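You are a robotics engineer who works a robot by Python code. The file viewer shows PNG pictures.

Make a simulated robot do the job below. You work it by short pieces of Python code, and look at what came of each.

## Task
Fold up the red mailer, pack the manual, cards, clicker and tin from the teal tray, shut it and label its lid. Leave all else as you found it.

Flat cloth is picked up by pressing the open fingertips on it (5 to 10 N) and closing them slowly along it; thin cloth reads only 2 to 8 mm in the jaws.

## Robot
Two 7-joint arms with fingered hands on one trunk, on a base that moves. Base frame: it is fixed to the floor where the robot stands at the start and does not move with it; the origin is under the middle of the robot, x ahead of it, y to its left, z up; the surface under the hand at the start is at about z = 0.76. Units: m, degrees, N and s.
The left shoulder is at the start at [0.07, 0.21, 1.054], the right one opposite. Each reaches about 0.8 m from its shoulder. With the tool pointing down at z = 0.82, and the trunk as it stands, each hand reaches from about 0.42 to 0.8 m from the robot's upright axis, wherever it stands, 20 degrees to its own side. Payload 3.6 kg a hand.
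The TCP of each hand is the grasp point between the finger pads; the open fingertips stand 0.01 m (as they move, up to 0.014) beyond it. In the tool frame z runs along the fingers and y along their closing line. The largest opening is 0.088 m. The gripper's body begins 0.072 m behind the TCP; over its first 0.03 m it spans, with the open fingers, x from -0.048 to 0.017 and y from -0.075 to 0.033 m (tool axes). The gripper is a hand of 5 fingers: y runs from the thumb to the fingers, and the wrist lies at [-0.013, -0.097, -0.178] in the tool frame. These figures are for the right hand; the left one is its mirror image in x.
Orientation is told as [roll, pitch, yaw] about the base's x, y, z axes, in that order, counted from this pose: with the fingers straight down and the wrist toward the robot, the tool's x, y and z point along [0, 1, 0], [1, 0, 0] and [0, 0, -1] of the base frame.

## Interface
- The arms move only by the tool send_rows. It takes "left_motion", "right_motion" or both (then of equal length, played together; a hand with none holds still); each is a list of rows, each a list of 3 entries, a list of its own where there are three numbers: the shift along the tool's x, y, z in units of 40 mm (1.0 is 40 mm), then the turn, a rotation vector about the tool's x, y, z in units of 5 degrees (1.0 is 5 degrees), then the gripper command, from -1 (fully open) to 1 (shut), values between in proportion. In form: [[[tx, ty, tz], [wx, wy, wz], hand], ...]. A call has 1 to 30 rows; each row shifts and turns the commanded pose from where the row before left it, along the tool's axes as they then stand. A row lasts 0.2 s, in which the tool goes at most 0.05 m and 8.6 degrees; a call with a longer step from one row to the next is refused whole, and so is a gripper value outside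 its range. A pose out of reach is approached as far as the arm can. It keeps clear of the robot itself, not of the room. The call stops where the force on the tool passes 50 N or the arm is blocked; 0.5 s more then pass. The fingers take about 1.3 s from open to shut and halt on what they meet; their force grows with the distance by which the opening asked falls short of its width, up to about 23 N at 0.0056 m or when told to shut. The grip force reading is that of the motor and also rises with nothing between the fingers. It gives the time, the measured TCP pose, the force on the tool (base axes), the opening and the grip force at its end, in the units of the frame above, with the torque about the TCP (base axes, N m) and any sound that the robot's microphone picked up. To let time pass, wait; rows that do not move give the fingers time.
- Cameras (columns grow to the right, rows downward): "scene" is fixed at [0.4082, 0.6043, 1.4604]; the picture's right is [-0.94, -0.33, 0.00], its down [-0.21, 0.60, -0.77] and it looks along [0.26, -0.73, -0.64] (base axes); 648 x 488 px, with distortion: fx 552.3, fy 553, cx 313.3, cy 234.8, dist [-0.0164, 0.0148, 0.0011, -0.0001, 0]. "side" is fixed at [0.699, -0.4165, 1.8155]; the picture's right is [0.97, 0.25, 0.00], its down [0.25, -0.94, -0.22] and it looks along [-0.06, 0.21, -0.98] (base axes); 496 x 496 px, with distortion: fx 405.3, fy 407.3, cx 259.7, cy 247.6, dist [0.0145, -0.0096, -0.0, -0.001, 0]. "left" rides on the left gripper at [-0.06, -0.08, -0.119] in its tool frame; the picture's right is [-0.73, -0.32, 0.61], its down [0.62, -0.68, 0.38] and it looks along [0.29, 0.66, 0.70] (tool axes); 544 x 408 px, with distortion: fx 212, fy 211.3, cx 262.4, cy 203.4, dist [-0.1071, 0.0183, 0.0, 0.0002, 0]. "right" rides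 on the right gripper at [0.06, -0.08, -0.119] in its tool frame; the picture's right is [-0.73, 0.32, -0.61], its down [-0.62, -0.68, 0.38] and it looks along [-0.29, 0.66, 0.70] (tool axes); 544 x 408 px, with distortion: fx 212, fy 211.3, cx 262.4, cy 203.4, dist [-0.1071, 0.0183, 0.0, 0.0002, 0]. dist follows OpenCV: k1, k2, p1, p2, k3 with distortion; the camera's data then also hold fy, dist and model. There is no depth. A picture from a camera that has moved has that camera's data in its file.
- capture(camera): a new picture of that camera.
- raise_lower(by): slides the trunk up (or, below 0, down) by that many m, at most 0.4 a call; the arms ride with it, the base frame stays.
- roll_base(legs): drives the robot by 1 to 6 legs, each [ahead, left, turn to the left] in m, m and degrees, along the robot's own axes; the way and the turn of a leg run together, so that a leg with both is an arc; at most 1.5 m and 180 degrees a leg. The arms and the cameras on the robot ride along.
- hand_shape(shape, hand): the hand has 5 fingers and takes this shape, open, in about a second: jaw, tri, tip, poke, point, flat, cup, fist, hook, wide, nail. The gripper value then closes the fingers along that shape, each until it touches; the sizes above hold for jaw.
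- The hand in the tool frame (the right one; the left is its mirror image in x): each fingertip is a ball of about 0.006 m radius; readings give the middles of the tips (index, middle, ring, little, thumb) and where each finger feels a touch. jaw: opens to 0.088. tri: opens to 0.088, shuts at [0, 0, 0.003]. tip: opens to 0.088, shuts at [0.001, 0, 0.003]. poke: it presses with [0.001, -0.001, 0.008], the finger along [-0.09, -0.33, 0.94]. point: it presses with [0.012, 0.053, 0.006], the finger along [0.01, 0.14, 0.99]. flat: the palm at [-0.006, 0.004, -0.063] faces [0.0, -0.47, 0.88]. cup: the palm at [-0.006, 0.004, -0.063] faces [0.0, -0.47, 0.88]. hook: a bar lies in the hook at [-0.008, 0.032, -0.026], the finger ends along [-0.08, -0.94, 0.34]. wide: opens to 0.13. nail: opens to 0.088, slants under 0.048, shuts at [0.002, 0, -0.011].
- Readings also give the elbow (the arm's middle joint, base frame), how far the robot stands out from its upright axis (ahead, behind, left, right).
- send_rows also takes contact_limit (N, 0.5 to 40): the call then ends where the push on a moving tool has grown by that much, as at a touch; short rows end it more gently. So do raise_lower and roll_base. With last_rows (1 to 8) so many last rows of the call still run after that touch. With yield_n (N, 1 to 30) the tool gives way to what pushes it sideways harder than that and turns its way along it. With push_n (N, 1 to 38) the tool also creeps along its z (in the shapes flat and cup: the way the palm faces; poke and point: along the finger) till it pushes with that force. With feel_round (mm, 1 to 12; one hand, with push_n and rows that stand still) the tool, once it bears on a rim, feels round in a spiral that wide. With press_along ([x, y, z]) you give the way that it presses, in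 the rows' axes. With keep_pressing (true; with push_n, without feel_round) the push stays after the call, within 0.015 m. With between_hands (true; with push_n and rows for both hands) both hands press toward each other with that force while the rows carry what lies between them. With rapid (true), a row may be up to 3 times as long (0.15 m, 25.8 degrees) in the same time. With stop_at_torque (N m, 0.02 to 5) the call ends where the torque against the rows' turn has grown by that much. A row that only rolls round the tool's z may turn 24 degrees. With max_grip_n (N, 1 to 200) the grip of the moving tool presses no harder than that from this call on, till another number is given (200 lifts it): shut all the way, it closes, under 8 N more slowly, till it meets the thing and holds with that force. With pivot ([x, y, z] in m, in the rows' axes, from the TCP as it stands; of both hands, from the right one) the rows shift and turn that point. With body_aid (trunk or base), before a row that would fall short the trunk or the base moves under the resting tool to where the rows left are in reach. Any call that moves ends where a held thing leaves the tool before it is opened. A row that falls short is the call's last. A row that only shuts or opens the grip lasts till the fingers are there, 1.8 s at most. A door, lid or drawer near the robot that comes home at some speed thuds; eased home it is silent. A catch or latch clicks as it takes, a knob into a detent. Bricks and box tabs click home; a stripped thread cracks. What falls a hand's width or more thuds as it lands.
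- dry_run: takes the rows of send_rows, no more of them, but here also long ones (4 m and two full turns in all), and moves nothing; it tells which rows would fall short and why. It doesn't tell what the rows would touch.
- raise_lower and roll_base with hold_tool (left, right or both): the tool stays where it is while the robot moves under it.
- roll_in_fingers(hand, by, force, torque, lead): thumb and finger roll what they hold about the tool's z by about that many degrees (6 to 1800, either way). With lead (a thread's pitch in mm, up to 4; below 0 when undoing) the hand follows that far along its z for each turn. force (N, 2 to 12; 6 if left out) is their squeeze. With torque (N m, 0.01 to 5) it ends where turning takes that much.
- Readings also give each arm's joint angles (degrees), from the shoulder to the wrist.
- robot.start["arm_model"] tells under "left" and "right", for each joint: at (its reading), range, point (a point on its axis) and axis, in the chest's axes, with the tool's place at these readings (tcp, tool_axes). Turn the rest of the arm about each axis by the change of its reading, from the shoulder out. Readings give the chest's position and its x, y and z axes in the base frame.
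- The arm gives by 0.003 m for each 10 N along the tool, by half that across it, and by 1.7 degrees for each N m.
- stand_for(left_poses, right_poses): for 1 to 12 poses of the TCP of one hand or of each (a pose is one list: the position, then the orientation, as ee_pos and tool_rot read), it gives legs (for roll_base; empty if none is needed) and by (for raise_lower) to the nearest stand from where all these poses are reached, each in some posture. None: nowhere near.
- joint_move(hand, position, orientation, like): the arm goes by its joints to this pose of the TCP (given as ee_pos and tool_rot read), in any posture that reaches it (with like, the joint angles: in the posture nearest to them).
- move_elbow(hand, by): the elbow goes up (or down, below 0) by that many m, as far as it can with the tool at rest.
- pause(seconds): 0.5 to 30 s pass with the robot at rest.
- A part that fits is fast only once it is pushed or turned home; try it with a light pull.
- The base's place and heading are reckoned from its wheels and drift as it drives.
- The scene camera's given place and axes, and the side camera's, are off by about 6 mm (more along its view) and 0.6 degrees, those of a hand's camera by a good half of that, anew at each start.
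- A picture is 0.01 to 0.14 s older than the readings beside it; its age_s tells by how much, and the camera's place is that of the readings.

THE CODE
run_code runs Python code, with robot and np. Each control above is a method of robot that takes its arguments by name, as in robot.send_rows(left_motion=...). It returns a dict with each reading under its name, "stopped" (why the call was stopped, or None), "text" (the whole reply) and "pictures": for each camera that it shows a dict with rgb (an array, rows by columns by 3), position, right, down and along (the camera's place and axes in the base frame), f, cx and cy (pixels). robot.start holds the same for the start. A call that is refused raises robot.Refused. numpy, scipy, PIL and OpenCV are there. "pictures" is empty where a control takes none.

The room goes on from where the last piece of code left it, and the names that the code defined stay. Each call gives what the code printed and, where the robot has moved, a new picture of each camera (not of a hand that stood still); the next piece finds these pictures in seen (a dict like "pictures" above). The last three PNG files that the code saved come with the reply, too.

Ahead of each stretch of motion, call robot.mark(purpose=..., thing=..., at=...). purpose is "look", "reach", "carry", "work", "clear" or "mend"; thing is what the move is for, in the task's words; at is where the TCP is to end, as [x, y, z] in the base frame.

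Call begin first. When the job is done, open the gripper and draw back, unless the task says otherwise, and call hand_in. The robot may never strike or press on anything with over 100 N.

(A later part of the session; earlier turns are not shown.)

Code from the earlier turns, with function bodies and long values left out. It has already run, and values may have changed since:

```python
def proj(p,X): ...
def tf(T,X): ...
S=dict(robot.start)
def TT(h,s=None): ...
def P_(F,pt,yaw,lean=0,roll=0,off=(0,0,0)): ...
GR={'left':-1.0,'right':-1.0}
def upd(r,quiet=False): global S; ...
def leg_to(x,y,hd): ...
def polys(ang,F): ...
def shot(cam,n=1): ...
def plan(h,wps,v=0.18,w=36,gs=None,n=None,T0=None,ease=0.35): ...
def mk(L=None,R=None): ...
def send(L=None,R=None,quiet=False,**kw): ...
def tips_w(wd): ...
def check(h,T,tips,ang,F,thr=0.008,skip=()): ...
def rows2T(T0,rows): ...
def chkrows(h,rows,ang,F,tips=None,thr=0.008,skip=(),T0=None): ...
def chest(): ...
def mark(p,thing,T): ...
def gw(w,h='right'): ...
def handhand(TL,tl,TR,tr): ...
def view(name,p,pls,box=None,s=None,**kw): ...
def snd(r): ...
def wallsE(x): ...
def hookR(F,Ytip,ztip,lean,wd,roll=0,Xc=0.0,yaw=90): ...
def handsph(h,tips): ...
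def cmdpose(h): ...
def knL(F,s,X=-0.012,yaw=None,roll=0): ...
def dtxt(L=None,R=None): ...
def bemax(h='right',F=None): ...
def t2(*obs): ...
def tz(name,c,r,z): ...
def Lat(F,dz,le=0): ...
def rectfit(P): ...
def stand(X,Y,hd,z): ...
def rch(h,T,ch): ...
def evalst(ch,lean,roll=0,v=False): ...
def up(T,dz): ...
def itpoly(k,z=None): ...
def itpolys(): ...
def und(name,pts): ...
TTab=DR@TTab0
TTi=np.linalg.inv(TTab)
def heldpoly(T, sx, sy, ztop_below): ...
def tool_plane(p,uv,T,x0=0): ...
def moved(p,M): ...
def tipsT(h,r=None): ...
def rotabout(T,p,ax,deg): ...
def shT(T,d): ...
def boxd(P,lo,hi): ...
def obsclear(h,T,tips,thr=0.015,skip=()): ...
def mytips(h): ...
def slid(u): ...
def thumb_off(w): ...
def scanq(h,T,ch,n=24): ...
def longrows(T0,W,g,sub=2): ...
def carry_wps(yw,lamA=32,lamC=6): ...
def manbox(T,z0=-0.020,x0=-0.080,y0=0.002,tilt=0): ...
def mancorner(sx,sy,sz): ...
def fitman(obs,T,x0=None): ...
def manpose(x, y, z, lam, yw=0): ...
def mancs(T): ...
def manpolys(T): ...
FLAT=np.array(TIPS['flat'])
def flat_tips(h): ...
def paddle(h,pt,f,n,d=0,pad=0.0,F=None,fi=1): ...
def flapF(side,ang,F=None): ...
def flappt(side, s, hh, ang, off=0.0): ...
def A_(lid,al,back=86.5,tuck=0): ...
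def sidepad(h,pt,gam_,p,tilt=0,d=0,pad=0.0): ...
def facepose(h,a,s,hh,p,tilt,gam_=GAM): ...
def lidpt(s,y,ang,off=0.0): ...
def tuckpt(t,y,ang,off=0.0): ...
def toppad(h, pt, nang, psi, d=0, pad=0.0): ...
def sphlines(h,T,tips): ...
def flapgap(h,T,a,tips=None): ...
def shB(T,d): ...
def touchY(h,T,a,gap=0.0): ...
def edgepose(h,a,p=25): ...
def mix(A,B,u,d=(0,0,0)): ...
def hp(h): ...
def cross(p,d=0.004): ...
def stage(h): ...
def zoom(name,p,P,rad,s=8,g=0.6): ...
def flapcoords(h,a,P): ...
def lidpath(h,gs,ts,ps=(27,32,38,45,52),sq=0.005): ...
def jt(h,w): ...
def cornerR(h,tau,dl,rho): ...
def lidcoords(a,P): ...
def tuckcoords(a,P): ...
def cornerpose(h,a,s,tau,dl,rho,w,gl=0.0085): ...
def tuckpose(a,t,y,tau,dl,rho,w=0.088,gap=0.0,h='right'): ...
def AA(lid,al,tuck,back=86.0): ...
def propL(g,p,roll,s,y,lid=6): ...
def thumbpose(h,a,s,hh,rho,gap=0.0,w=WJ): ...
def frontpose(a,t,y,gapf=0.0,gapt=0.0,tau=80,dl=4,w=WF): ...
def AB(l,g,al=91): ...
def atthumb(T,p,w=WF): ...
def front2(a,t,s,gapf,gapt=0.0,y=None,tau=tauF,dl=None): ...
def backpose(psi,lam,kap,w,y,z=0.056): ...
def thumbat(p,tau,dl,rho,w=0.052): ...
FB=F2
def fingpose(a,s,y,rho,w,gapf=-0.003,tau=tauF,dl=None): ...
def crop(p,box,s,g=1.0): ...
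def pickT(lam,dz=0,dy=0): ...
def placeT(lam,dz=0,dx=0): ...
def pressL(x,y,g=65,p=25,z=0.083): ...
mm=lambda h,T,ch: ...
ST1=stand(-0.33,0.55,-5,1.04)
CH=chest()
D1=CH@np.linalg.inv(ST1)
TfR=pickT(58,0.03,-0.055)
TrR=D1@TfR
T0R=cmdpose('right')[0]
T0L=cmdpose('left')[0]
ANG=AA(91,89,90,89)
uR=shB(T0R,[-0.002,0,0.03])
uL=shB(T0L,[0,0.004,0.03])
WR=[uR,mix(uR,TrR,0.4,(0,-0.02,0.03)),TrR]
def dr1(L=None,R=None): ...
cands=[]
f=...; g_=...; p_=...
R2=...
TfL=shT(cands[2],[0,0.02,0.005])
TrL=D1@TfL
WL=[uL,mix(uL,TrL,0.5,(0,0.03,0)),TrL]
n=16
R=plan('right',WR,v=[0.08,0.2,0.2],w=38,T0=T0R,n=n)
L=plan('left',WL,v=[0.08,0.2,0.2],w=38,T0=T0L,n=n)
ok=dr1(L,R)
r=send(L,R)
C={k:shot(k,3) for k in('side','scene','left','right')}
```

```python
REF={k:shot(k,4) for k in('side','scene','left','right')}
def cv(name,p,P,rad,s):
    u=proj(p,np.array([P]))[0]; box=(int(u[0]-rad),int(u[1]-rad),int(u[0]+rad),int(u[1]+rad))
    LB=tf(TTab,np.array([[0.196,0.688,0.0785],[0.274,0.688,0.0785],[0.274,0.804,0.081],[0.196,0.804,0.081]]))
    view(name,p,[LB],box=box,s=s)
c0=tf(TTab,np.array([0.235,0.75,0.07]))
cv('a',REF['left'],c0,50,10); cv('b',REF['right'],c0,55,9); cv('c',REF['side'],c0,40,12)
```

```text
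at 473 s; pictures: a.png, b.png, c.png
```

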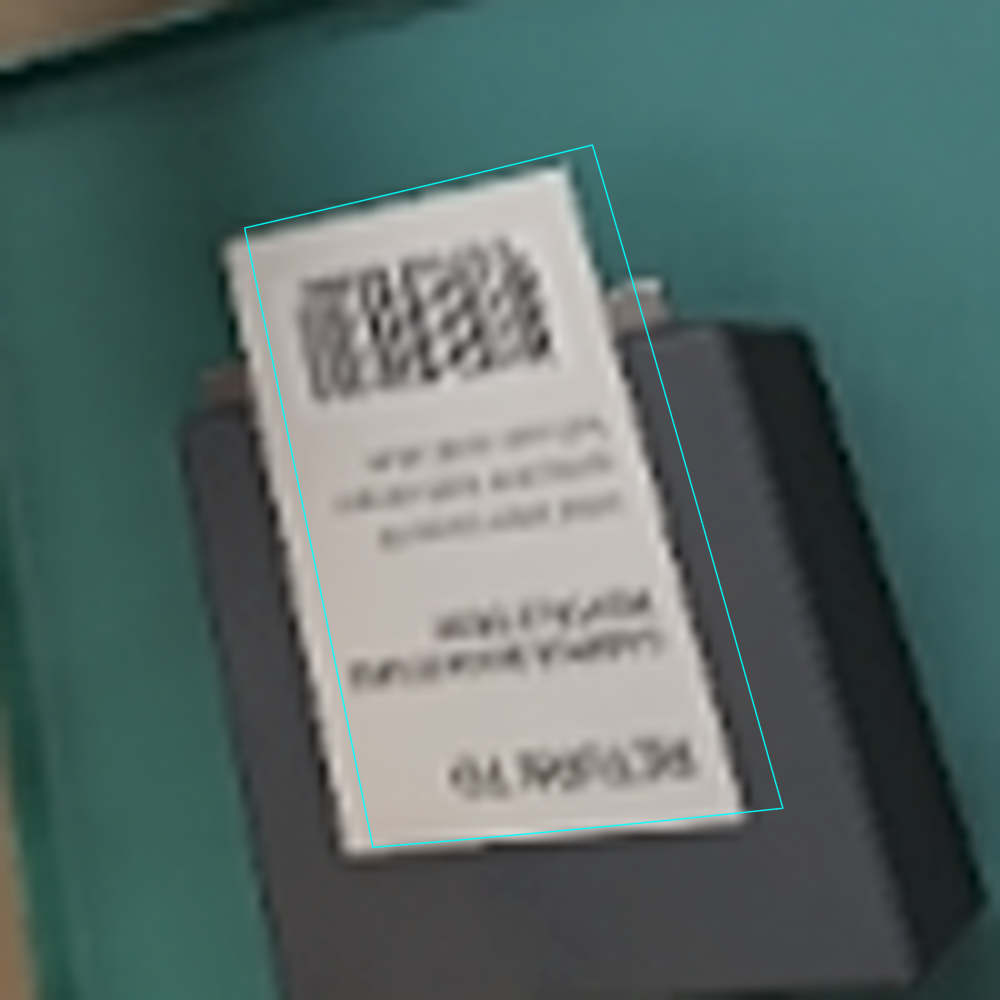

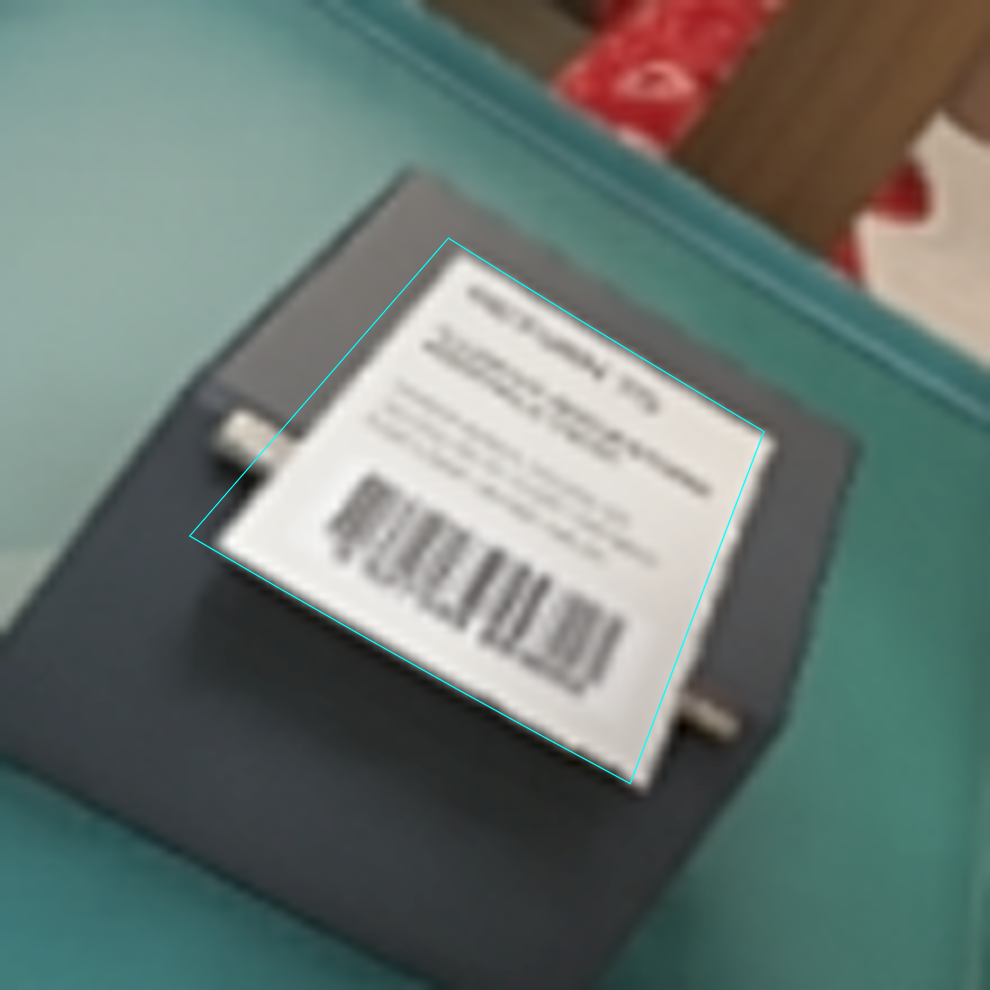

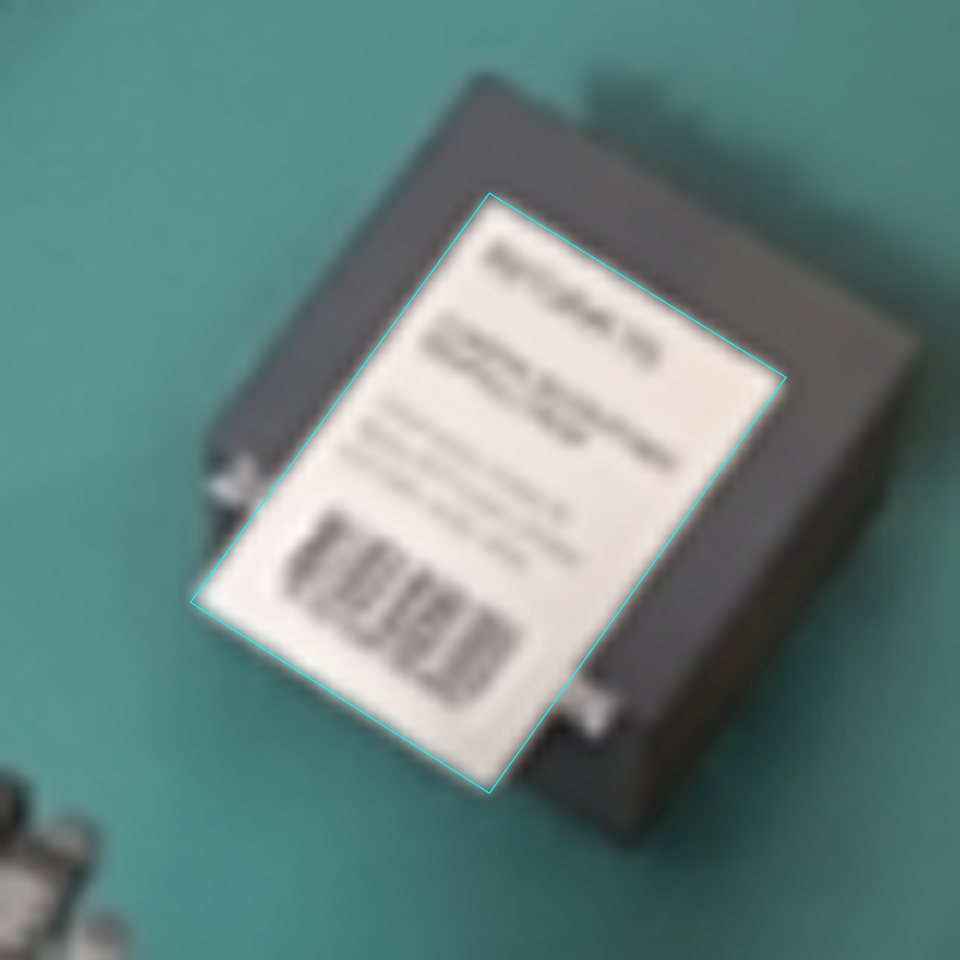

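```python
CH=chest(); rx,ry,rh=S['robot x, y, heading']
d=ST1[:2,3]-CH[:2,3]; hd=np.degrees(np.arctan2(ST1[1,0],ST1[0,0]))
leg=leg_to(rx+d[0],ry+d[1],hd); print(np.round(leg,3),hd)
mark('reach','label',TfR)
r=upd(robot.roll_base(legs=[leg]),True); print(r['stopped'],S['robot x, y, heading'],np.round((TTi@TT('right'))[:3,3],3),np.round((TTi@TT('left'))[:3,3],3))
assert r['stopped'] is None
by=float(1.04-S['chest position'][2]); print(by)
Tn=shT(TT('right'),[0,0,by]); print(obsclear('right',Tn,tips_w(0.074),0.03),check('right',Tn,tips_w(0.074),ANG,FB,0.03))
assert not obsclear('right',Tn,tips_w(0.074),0.012) and not check('right',Tn,tips_w(0.074),ANG,FB,0.012)
r=upd(robot.raise_lower(by=by),True); print(r['stopped'],np.round((TTi@TT('right'))[:3,3],3),np.round((TTi@TT('left'))[:3,3],3),np.round(tf(TTi,np.array([S['left_elbow'],S['right_elbow']])),3))
```

```text
[-0.043  0.176 -5.23 ] -25.13
None [0.0167, 0.079, -25.8] [0.237 0.634 0.299] [0.143 0.818 0.439]
-0.1916
{} {'back': ('wrist', 27), 'lid': ('wrist', 13), 'ebL': ('wrist', 12), 'dustL': ('wrist', 13), 'outL': ('wrist', 5), 'topL': ('wrist', 5), 'inL': ('wrist', 9)}
Traceback (most recent call last):
  File "code327", line 9, in <module>
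    assert not obsclear('right',Tn,tips_w(0.074),0.012) and not check('right',Tn,tips_w(0.074),ANG,FB,0.012)
           ^^^^^^^^^^^^^^^^^^^^^^^^^^^^^^^^^^^^^^^^^^^^^^^^^^^^^^^^^^^^^^^^^^^^^^^^^^^^^^^^^^^^^^^^^^^^^^^^^
AssertionError
at 475 s; pictures: scene, right, left, side
```

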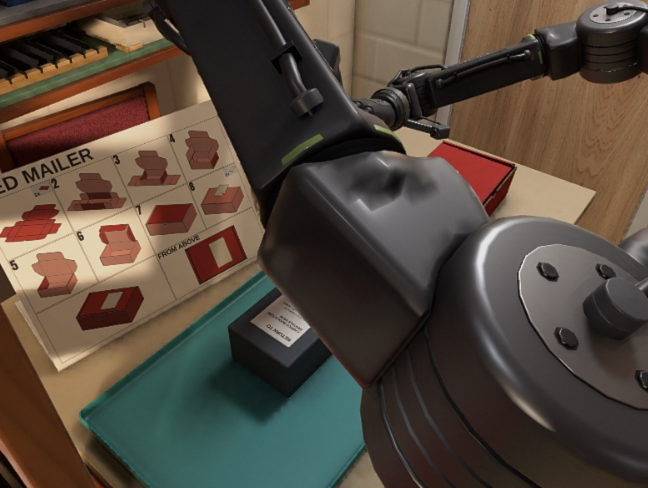

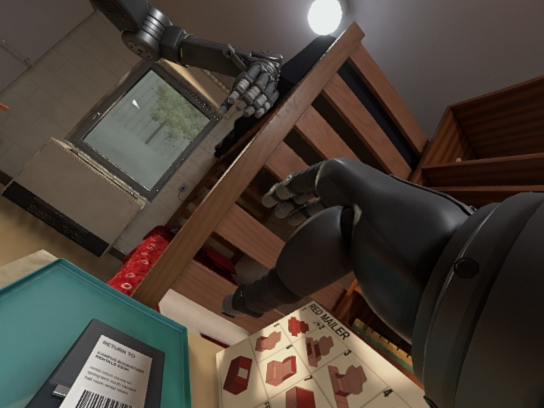

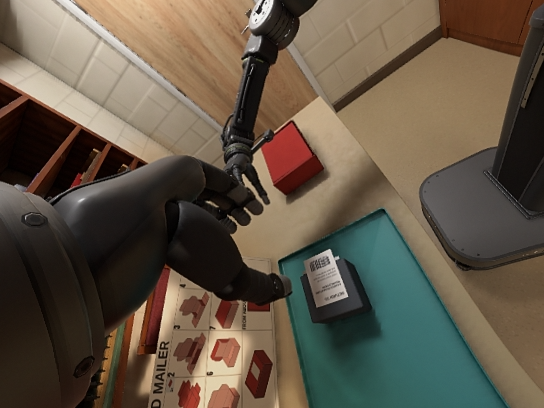

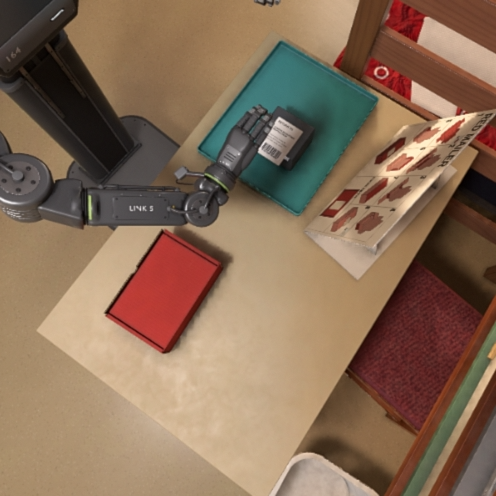

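```python
upd(robot.hand_shape(shape='tri',hand='right'),True); GR['right']=-1
print(S['right_fingertips'])
by=-0.18; T1=shT(pickT(54,0.045,-0.024),[0.003,0,-by])
R=plan('right',[T1],v=0.1,w=20,gs=[gw(0.036,'right')])
for x in R: x[2]=gw(0.036,'right')
ok=dr1(None,R); print(len(R),ok); assert ok.startswith('every')
r=send(None,R)
Tn=shT(TT('right'),[0,0,by]); print(obsclear('right',Tn,mytips('right'),0.04),check('right',Tn,mytips('right'),ANG,FB,0.06))
assert not obsclear('right',Tn,mytips('right'),0.012) and not check('right',Tn,mytips('right'),ANG,FB,0.03)
r=upd(robot.raise_lower(by=by),True); print(r['stopped'],np.round((TTi@TT('right'))[:3,3],3),np.round((TTi@TT('left'))[:3,3],3),np.round(tf(TTi,np.array([S['left_elbow'],S['right_elbow']])),3))
print(S['right_fingertips'])
C={k:shot(k,4) for k in('side','scene','left','right')}
cv('a',C['left'],c0,85,6); cv('b',C['right'],c0,85,6); cv('c',C['side'],c0,50,10)
```

```text
[[0.0064, 0.0491, 0.0022], [-0.0073, 0.0504, 0.004], [-0.0215, -0.0058, -0.0416], [-0.0304, -0.0076, -0.0474], [-0.0001, -0.0502, 0.0007]]
4 every row is in reach
t 477.7 stopped None
   left_force: [0.3, 0.2, 0.0]
   right_ee_pos: [0.6004, 0.0066, 1.0638]
   right_tool_rot: [0.0, -53.7, 69.8]
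   right_force: [-0.7, -0.8, -0.4]
   right_torque: [-0.01, 0.0, -0.03]
   right_width: 0.0335
   right_grasp_force: 0.1
   right_joint angles: [82.3, 3.2, -107.0, 50.0, 21.7, 51.3, 65.5]
   right joints allow a turn about the tool's z of: [190.0, -20.0]
   stops so far: 1, the hardest at 53 N
{'label': ('thumb', 26)} {'outL': ('wrist', 58), 'topL': ('wrist', 58)}
None [0.238 0.674 0.124] [0.144 0.815 0.261] [[-0.13   1.024  0.358]
 [ 0.023  0.309  0.241]]
[[0.0073, 0.0238, 0.0033], [-0.0084, 0.0243, 0.0043], [-0.02, -0.0056, -0.0455], [-0.0305, -0.0066, -0.0513], [0.0001, -0.0242, 0.0026]]
at 481 s; pictures: scene, right, left, side, a.png, b.png, c.png
```

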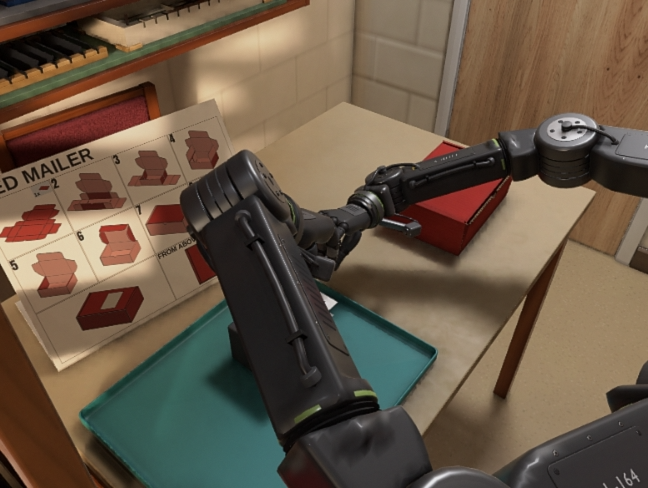

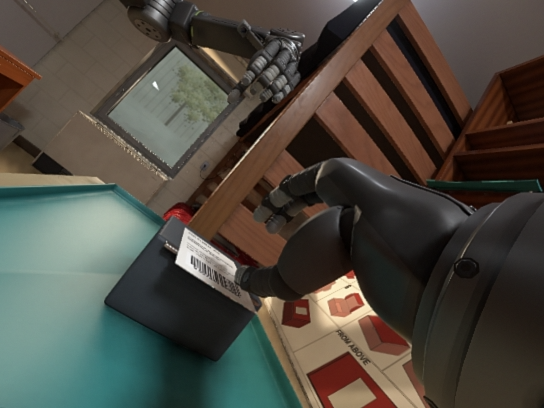

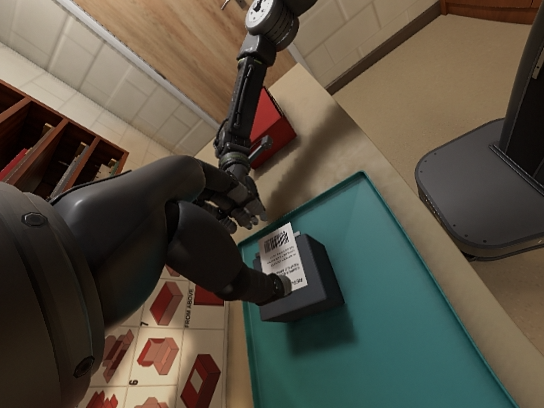

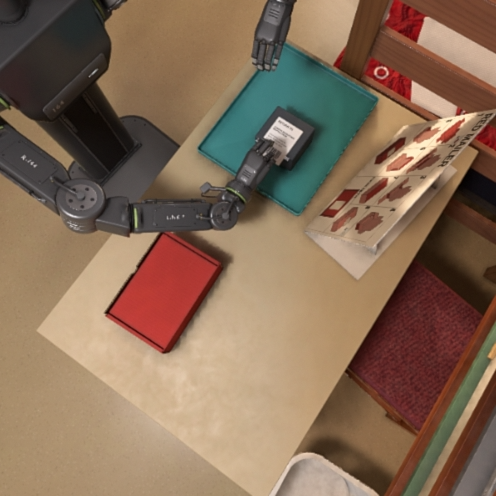

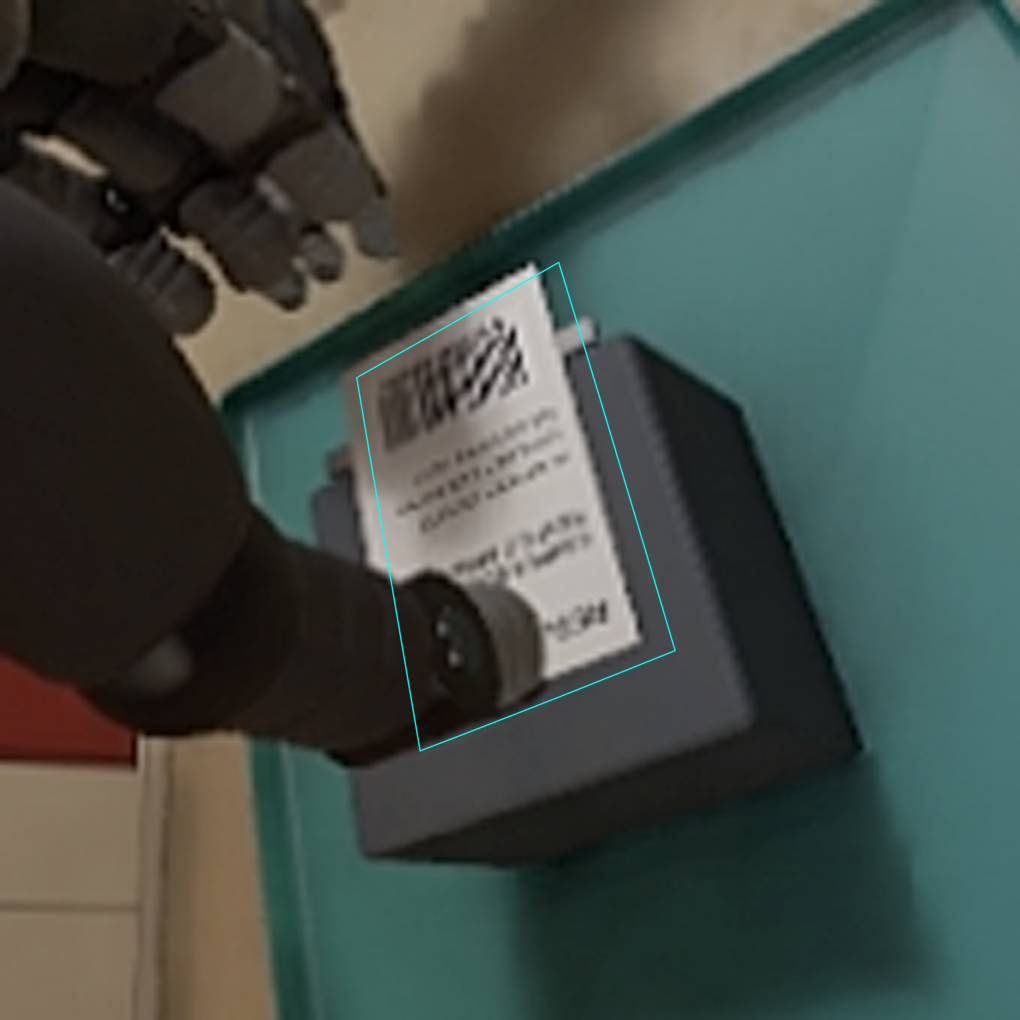

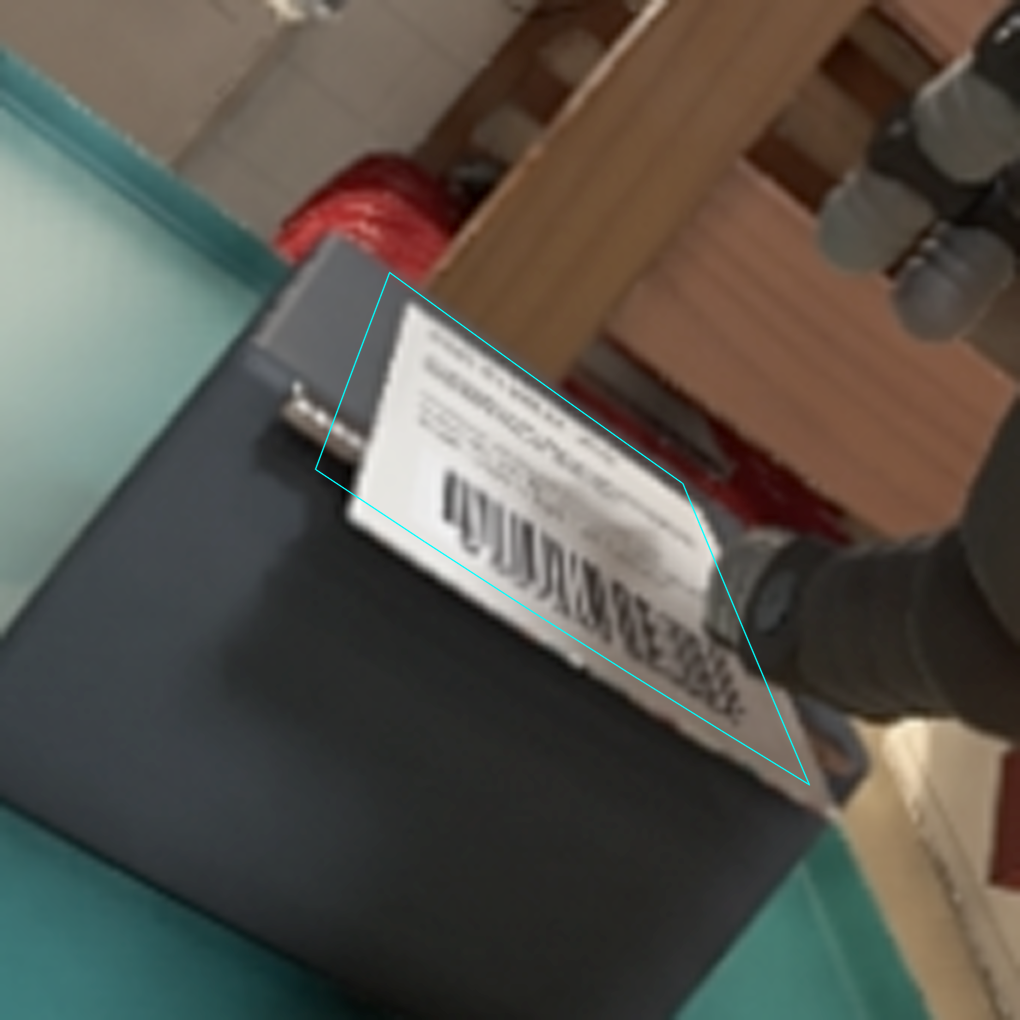

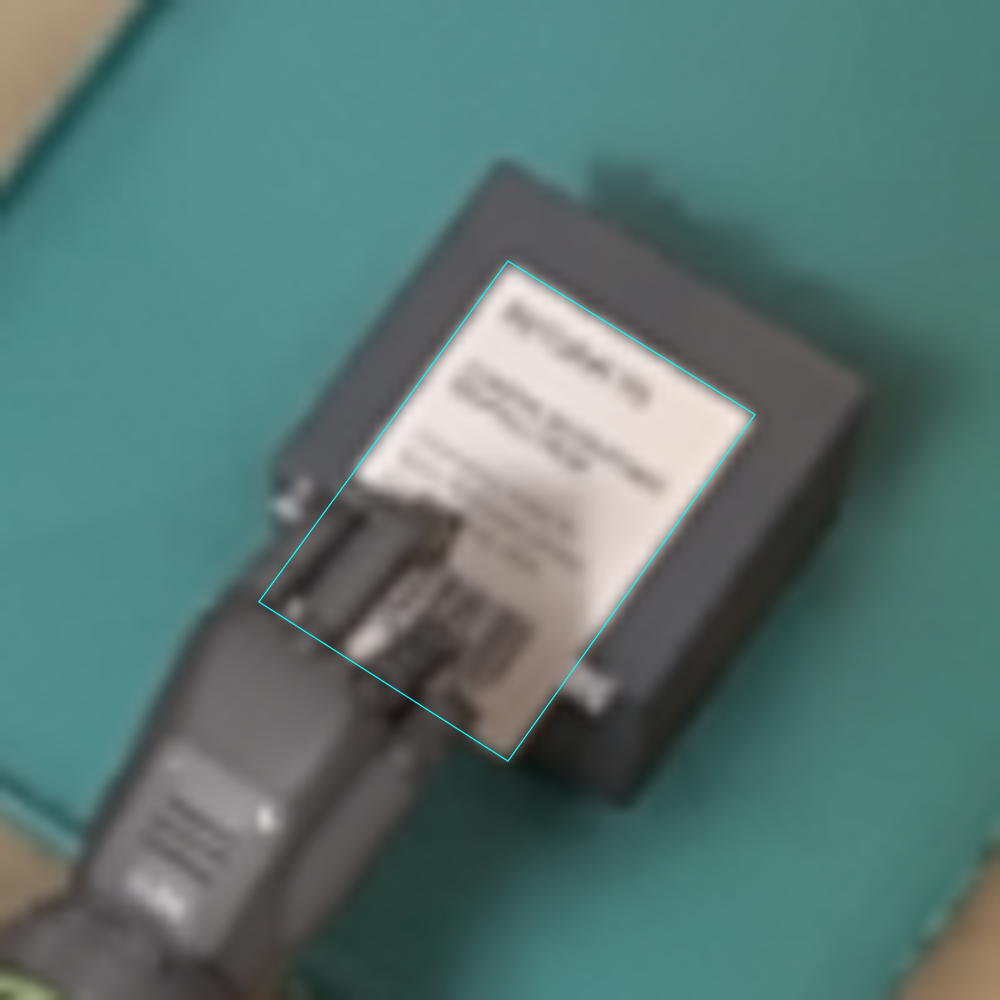

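```python
A0=t2(('a',533,264),('b',348,516)); A1=t2(('a',340,376),('b',836,820)); A2=t2(('a',641,641),('b',410,302)); LP=t2(('a',590,317),('b',285,405)); LP2=t2(('a',632,335),('b',250,345)); LP3=t2(('a',752,722),('b',335,232))
for x in(A0,A1,A2,LP,LP2,LP3): print(x)
print(tz('a',533,264,0.076),tz('a',340,376,0.076),tz('a',641,641,0.078))
for h in('left','right'): print(np.round(tf(TTi,hp(h)),3).tolist())
X_=[c for h in('left','right') for p in hp(h) for c in cross(p,0.003)]
u=proj(C['side'],hp('left')[1:2])[0]
view('a',C['side'],X_,box=(215,15,335,185),s=6)
view('b',C['left'],[c for p in hp('right') for c in cross(p,0.003)],box=(200,170,330,300),s=7)
view('c',C['right'],[c for p in np.r_[hp('right'),hp('left')] for c in cross(p,0.003)],box=(150,30,380,330),s=3.3)
```

```text
(array([0.2029, 0.684 , 0.0779]), array([[ 0.6, -0.2],
       [ 1.7,  0.3]]))
(array([0.2795, 0.6847, 0.0779]), array([[ 0.5,  0. ],
       [ 1.1, -0.1]]))
(array([0.2034, 0.7987, 0.0799]), array([[ 0.6, -0.1],
       [ 0.7,  0.1]]))
(array([0.1912, 0.7087, 0.0767]), array([[ 0.7, -0.3],
       [ 1.6,  0.4]]))
(array([0.1821, 0.7201, 0.0769]), array([[ 0.1, -0. ],
       [ 0.2,  0.1]]))
(array([0.1836, 0.8247, 0.0775]), array([[ 0.5, -0.2],
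       [ 0.6,  0.2]]))
[0.2051 0.6823 0.076 ] [0.282  0.6827 0.076 ] [0.2052 0.798  0.078 ]
[[0.146, 0.783, 0.26], [0.159, 0.786, 0.261], [0.172, 0.787, 0.262], [0.185, 0.789, 0.274], [0.139, 0.847, 0.256]]
[[0.23, 0.691, 0.142], [0.246, 0.692, 0.141], [0.258, 0.634, 0.147], [0.268, 0.629, 0.149], [0.237, 0.662, 0.103]]
at 481 s; pictures: a.png, b.png, c.png
```

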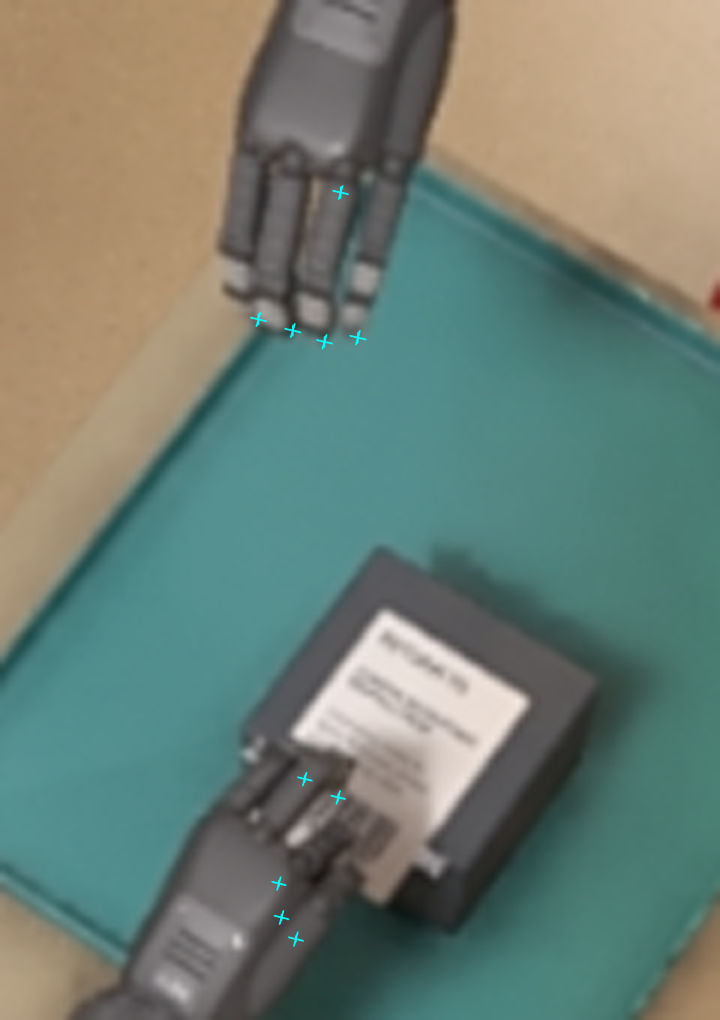

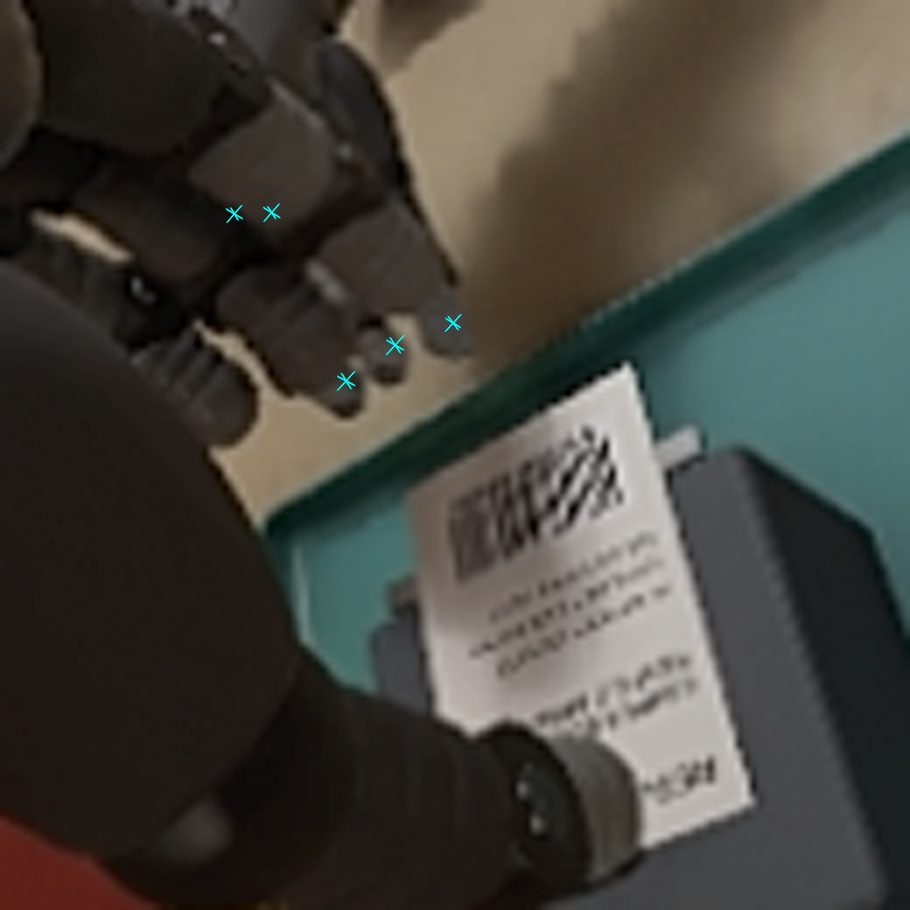

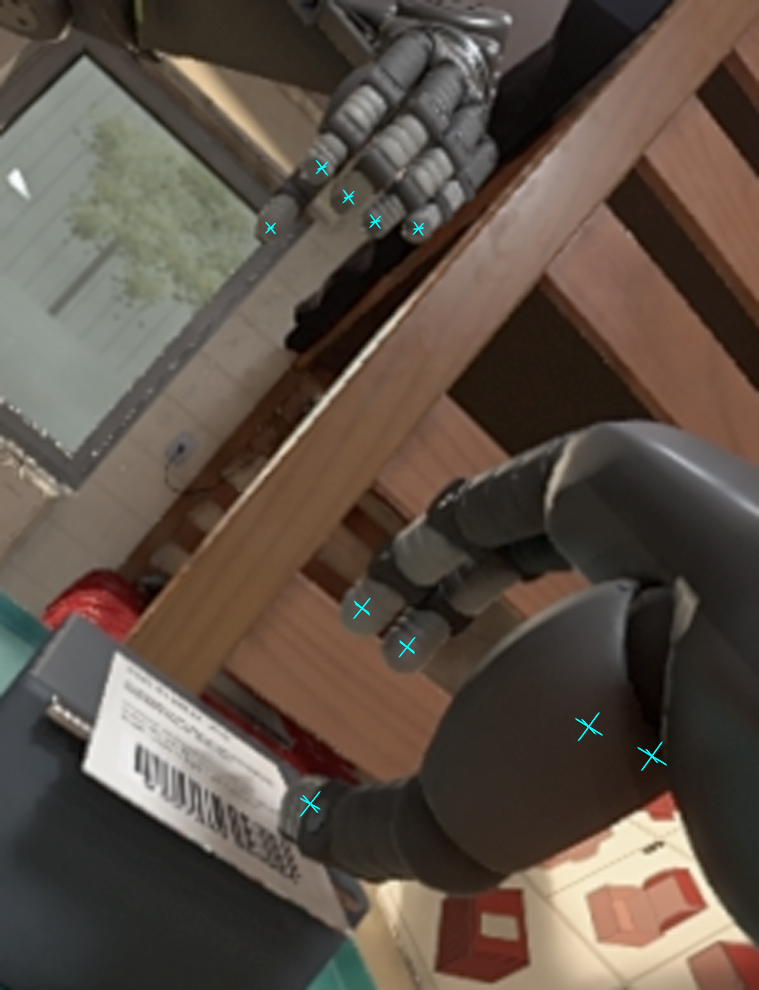

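```python
def LT(x,y,z,lam=54,yaw=90): return P_(TTab,[x,y,z],yaw,lam)
Tpin=LT(0.2415,0.6956,0.0848)
W=[LT(0.2405,0.6755,0.094),LT(0.2415,0.684,0.0852),Tpin]
R=plan('right',W,v=[0.06,0.04,0.03]); ok=dr1(None,R); print(len(R),ok); assert ok.startswith('every')
for T in rows2T(TT('right'),R): print(np.round(tf(TTi@T,mytips('right')[4]),4),end=' ')
mark('reach','label',Tpin)
r=send(None,R,contact_limit=5)
C={k:shot(k,3) for k in('side','left','right')}
view('a',C['left'],[c for p in hp('right') for c in cross(p,0.003)],box=(210,180,350,330),s=6)
view('b',C['right'],[c for p in hp('right') for c in cross(p,0.003)],box=(130,150,340,350),s=5)
```

```text
8 every row is in reach
[0.2376 0.6623 0.0992] [0.2383 0.6626 0.0881] [0.2396 0.6631 0.0772] [0.2409 0.6648 0.0693] [0.2414 0.6713 0.0642] [0.2416 0.677  0.0638] [0.2415 0.6818 0.0637] [0.2414 0.6835 0.0637] t 484.1 stopped None
   left_force: [0.0, 0.2, 0.3]
   right_ee_pos: [0.6102, 0.0265, 0.8449]
   right_tool_rot: [0.1, -54.3, 69.9]
   right_force: [0.1, 1.0, -1.1]
   right_torque: [-0.03, 0.0, 0.01]
   right_width: 0.0347
   right_grasp_force: 0.0
   right_joint angles: [75.3, -5.0, -104.0, 35.0, 16.5, 56.8, 65.8]
   right joints allow a turn about the tool's z of: [180.0, 0.0]
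   stops so far: 1, the hardest at 53 N
at 484 s; pictures: scene, right, side, a.png, b.png
```

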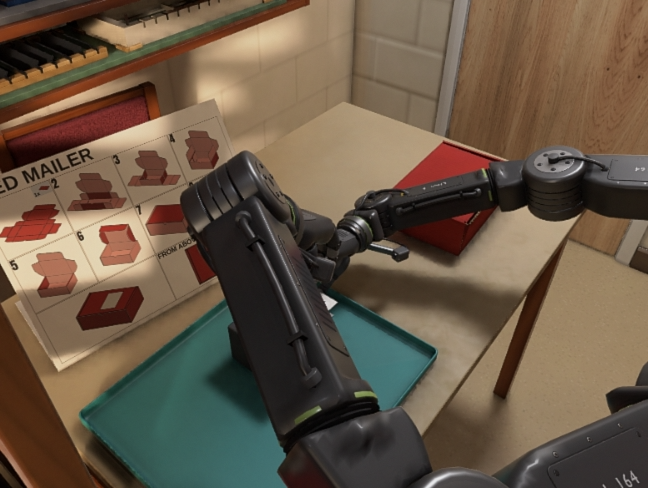

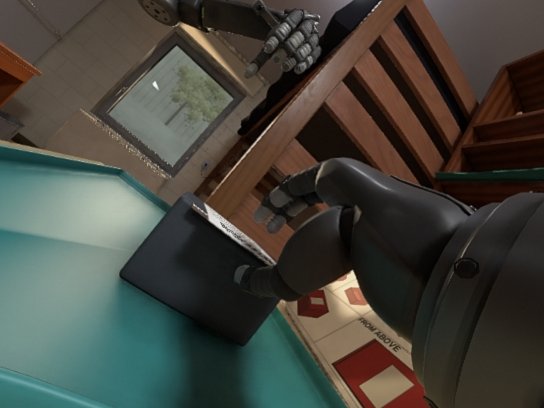

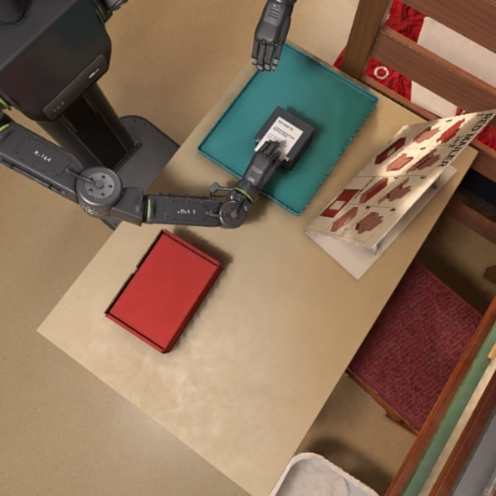

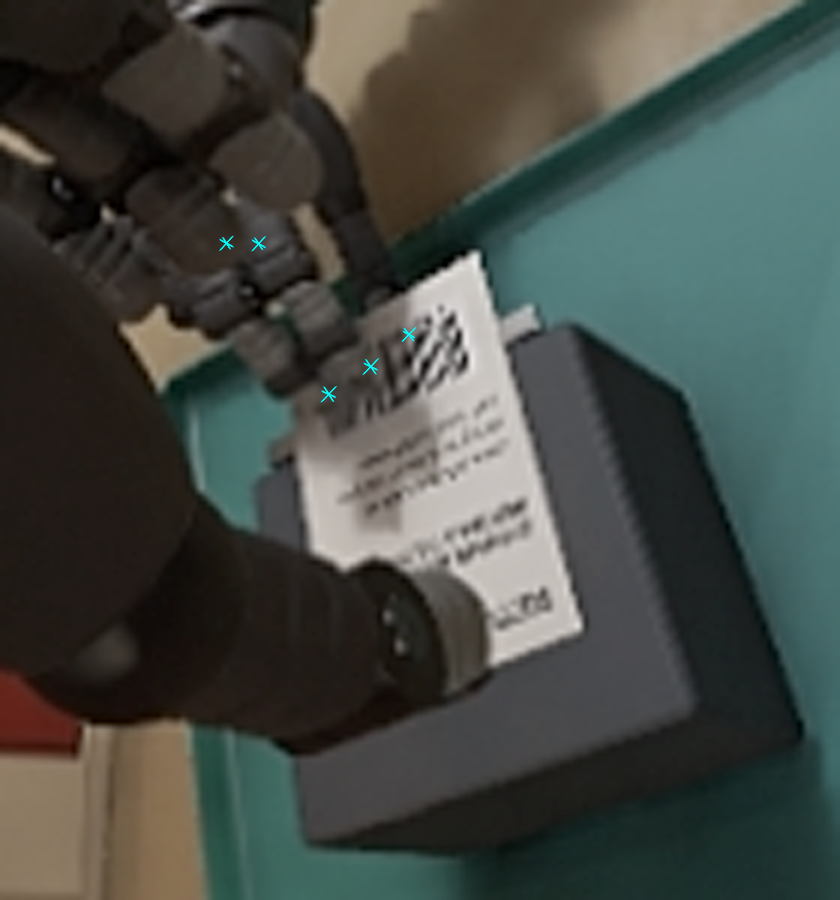

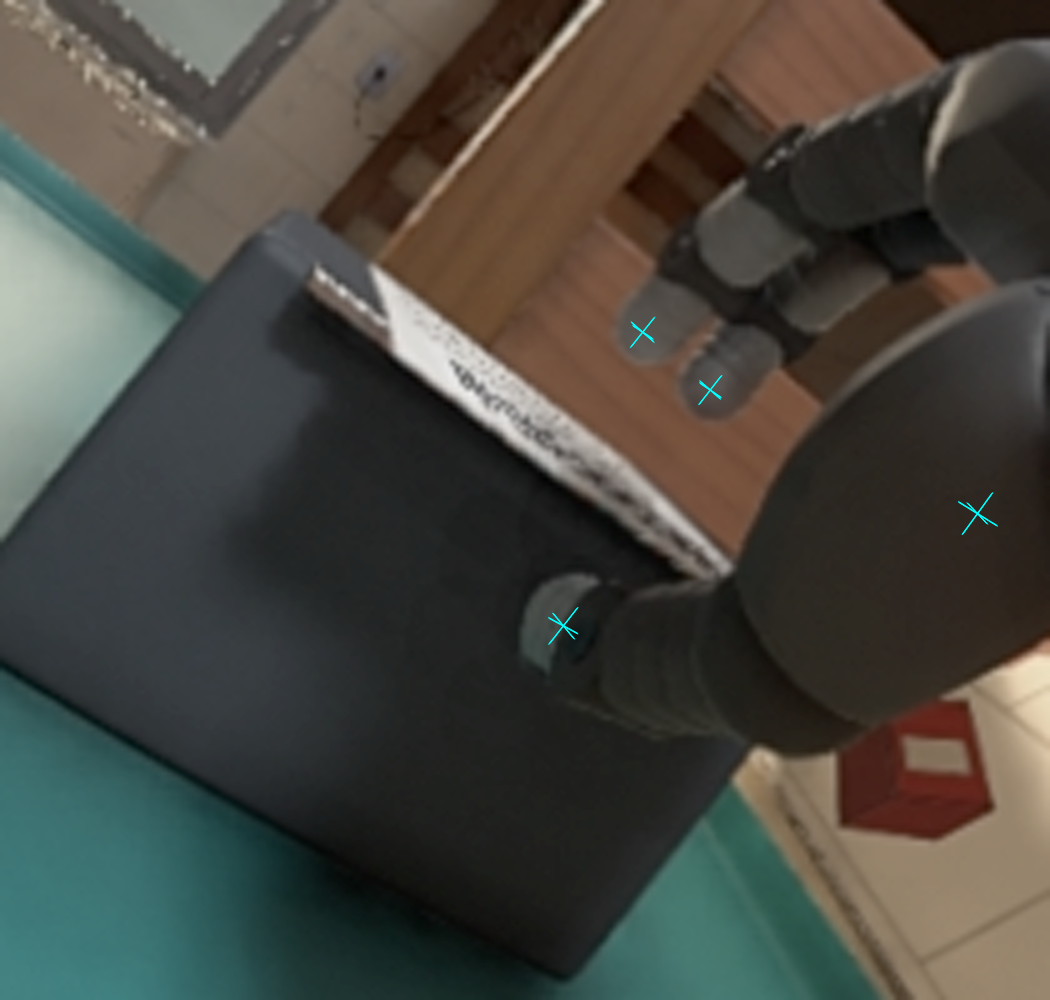

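```python
mark('reach','label',Tpin)
r=send(None,[[[0,0,0],[0,0,0],1.0]],max_grip_n=14); print(r['right_fingertips'])
C={k:shot(k,3) for k in('side','left','right')}
view('a',C['left'],[c for p in hp('right') for c in cross(p,0.003)],box=(210,180,350,330),s=6)
view('b',C['right'],[c for p in hp('right') for c in cross(p,0.003)],box=(130,150,340,350),s=5)
```

```text
t 486.3 stopped None
   left_force: [-0.4, -0.6, -0.9]
   right_ee_pos: [0.6085, 0.0249, 0.8481]
   right_tool_rot: [0.0, -54.6, 69.9]
   right_force: [-0.5, 1.0, 5.3]
   right_mean force: [0.34, 0.2, 1.59]
   right_torque: [0.11, -0.04, -0.02]
   right_width: 0.001
   right_grasp_force: 14.1
   right_touch: [[0.0069, 0.0001, 0.0045], [-0.0061, 0.0014, 0.0083], -, -, [-0.0003, -0.0022, -0.0014]]
   right_joint angles: [75.3, -5.0, -103.8, 35.0, 16.7, 56.9, 65.8]
   right joints allow a turn about the tool's z of: [180.0, 0.0]
   stops so far: 1, the hardest at 53 N
[[0.0065, 0.0033, 0.0027], [-0.0078, 0.0041, 0.0041], [-0.0213, -0.0054, -0.0502], [-0.03, -0.0064, -0.0557], [0.0, -0.0048, 0.0014]]
at 486 s; pictures: scene, right, side, a.png, b.png
```

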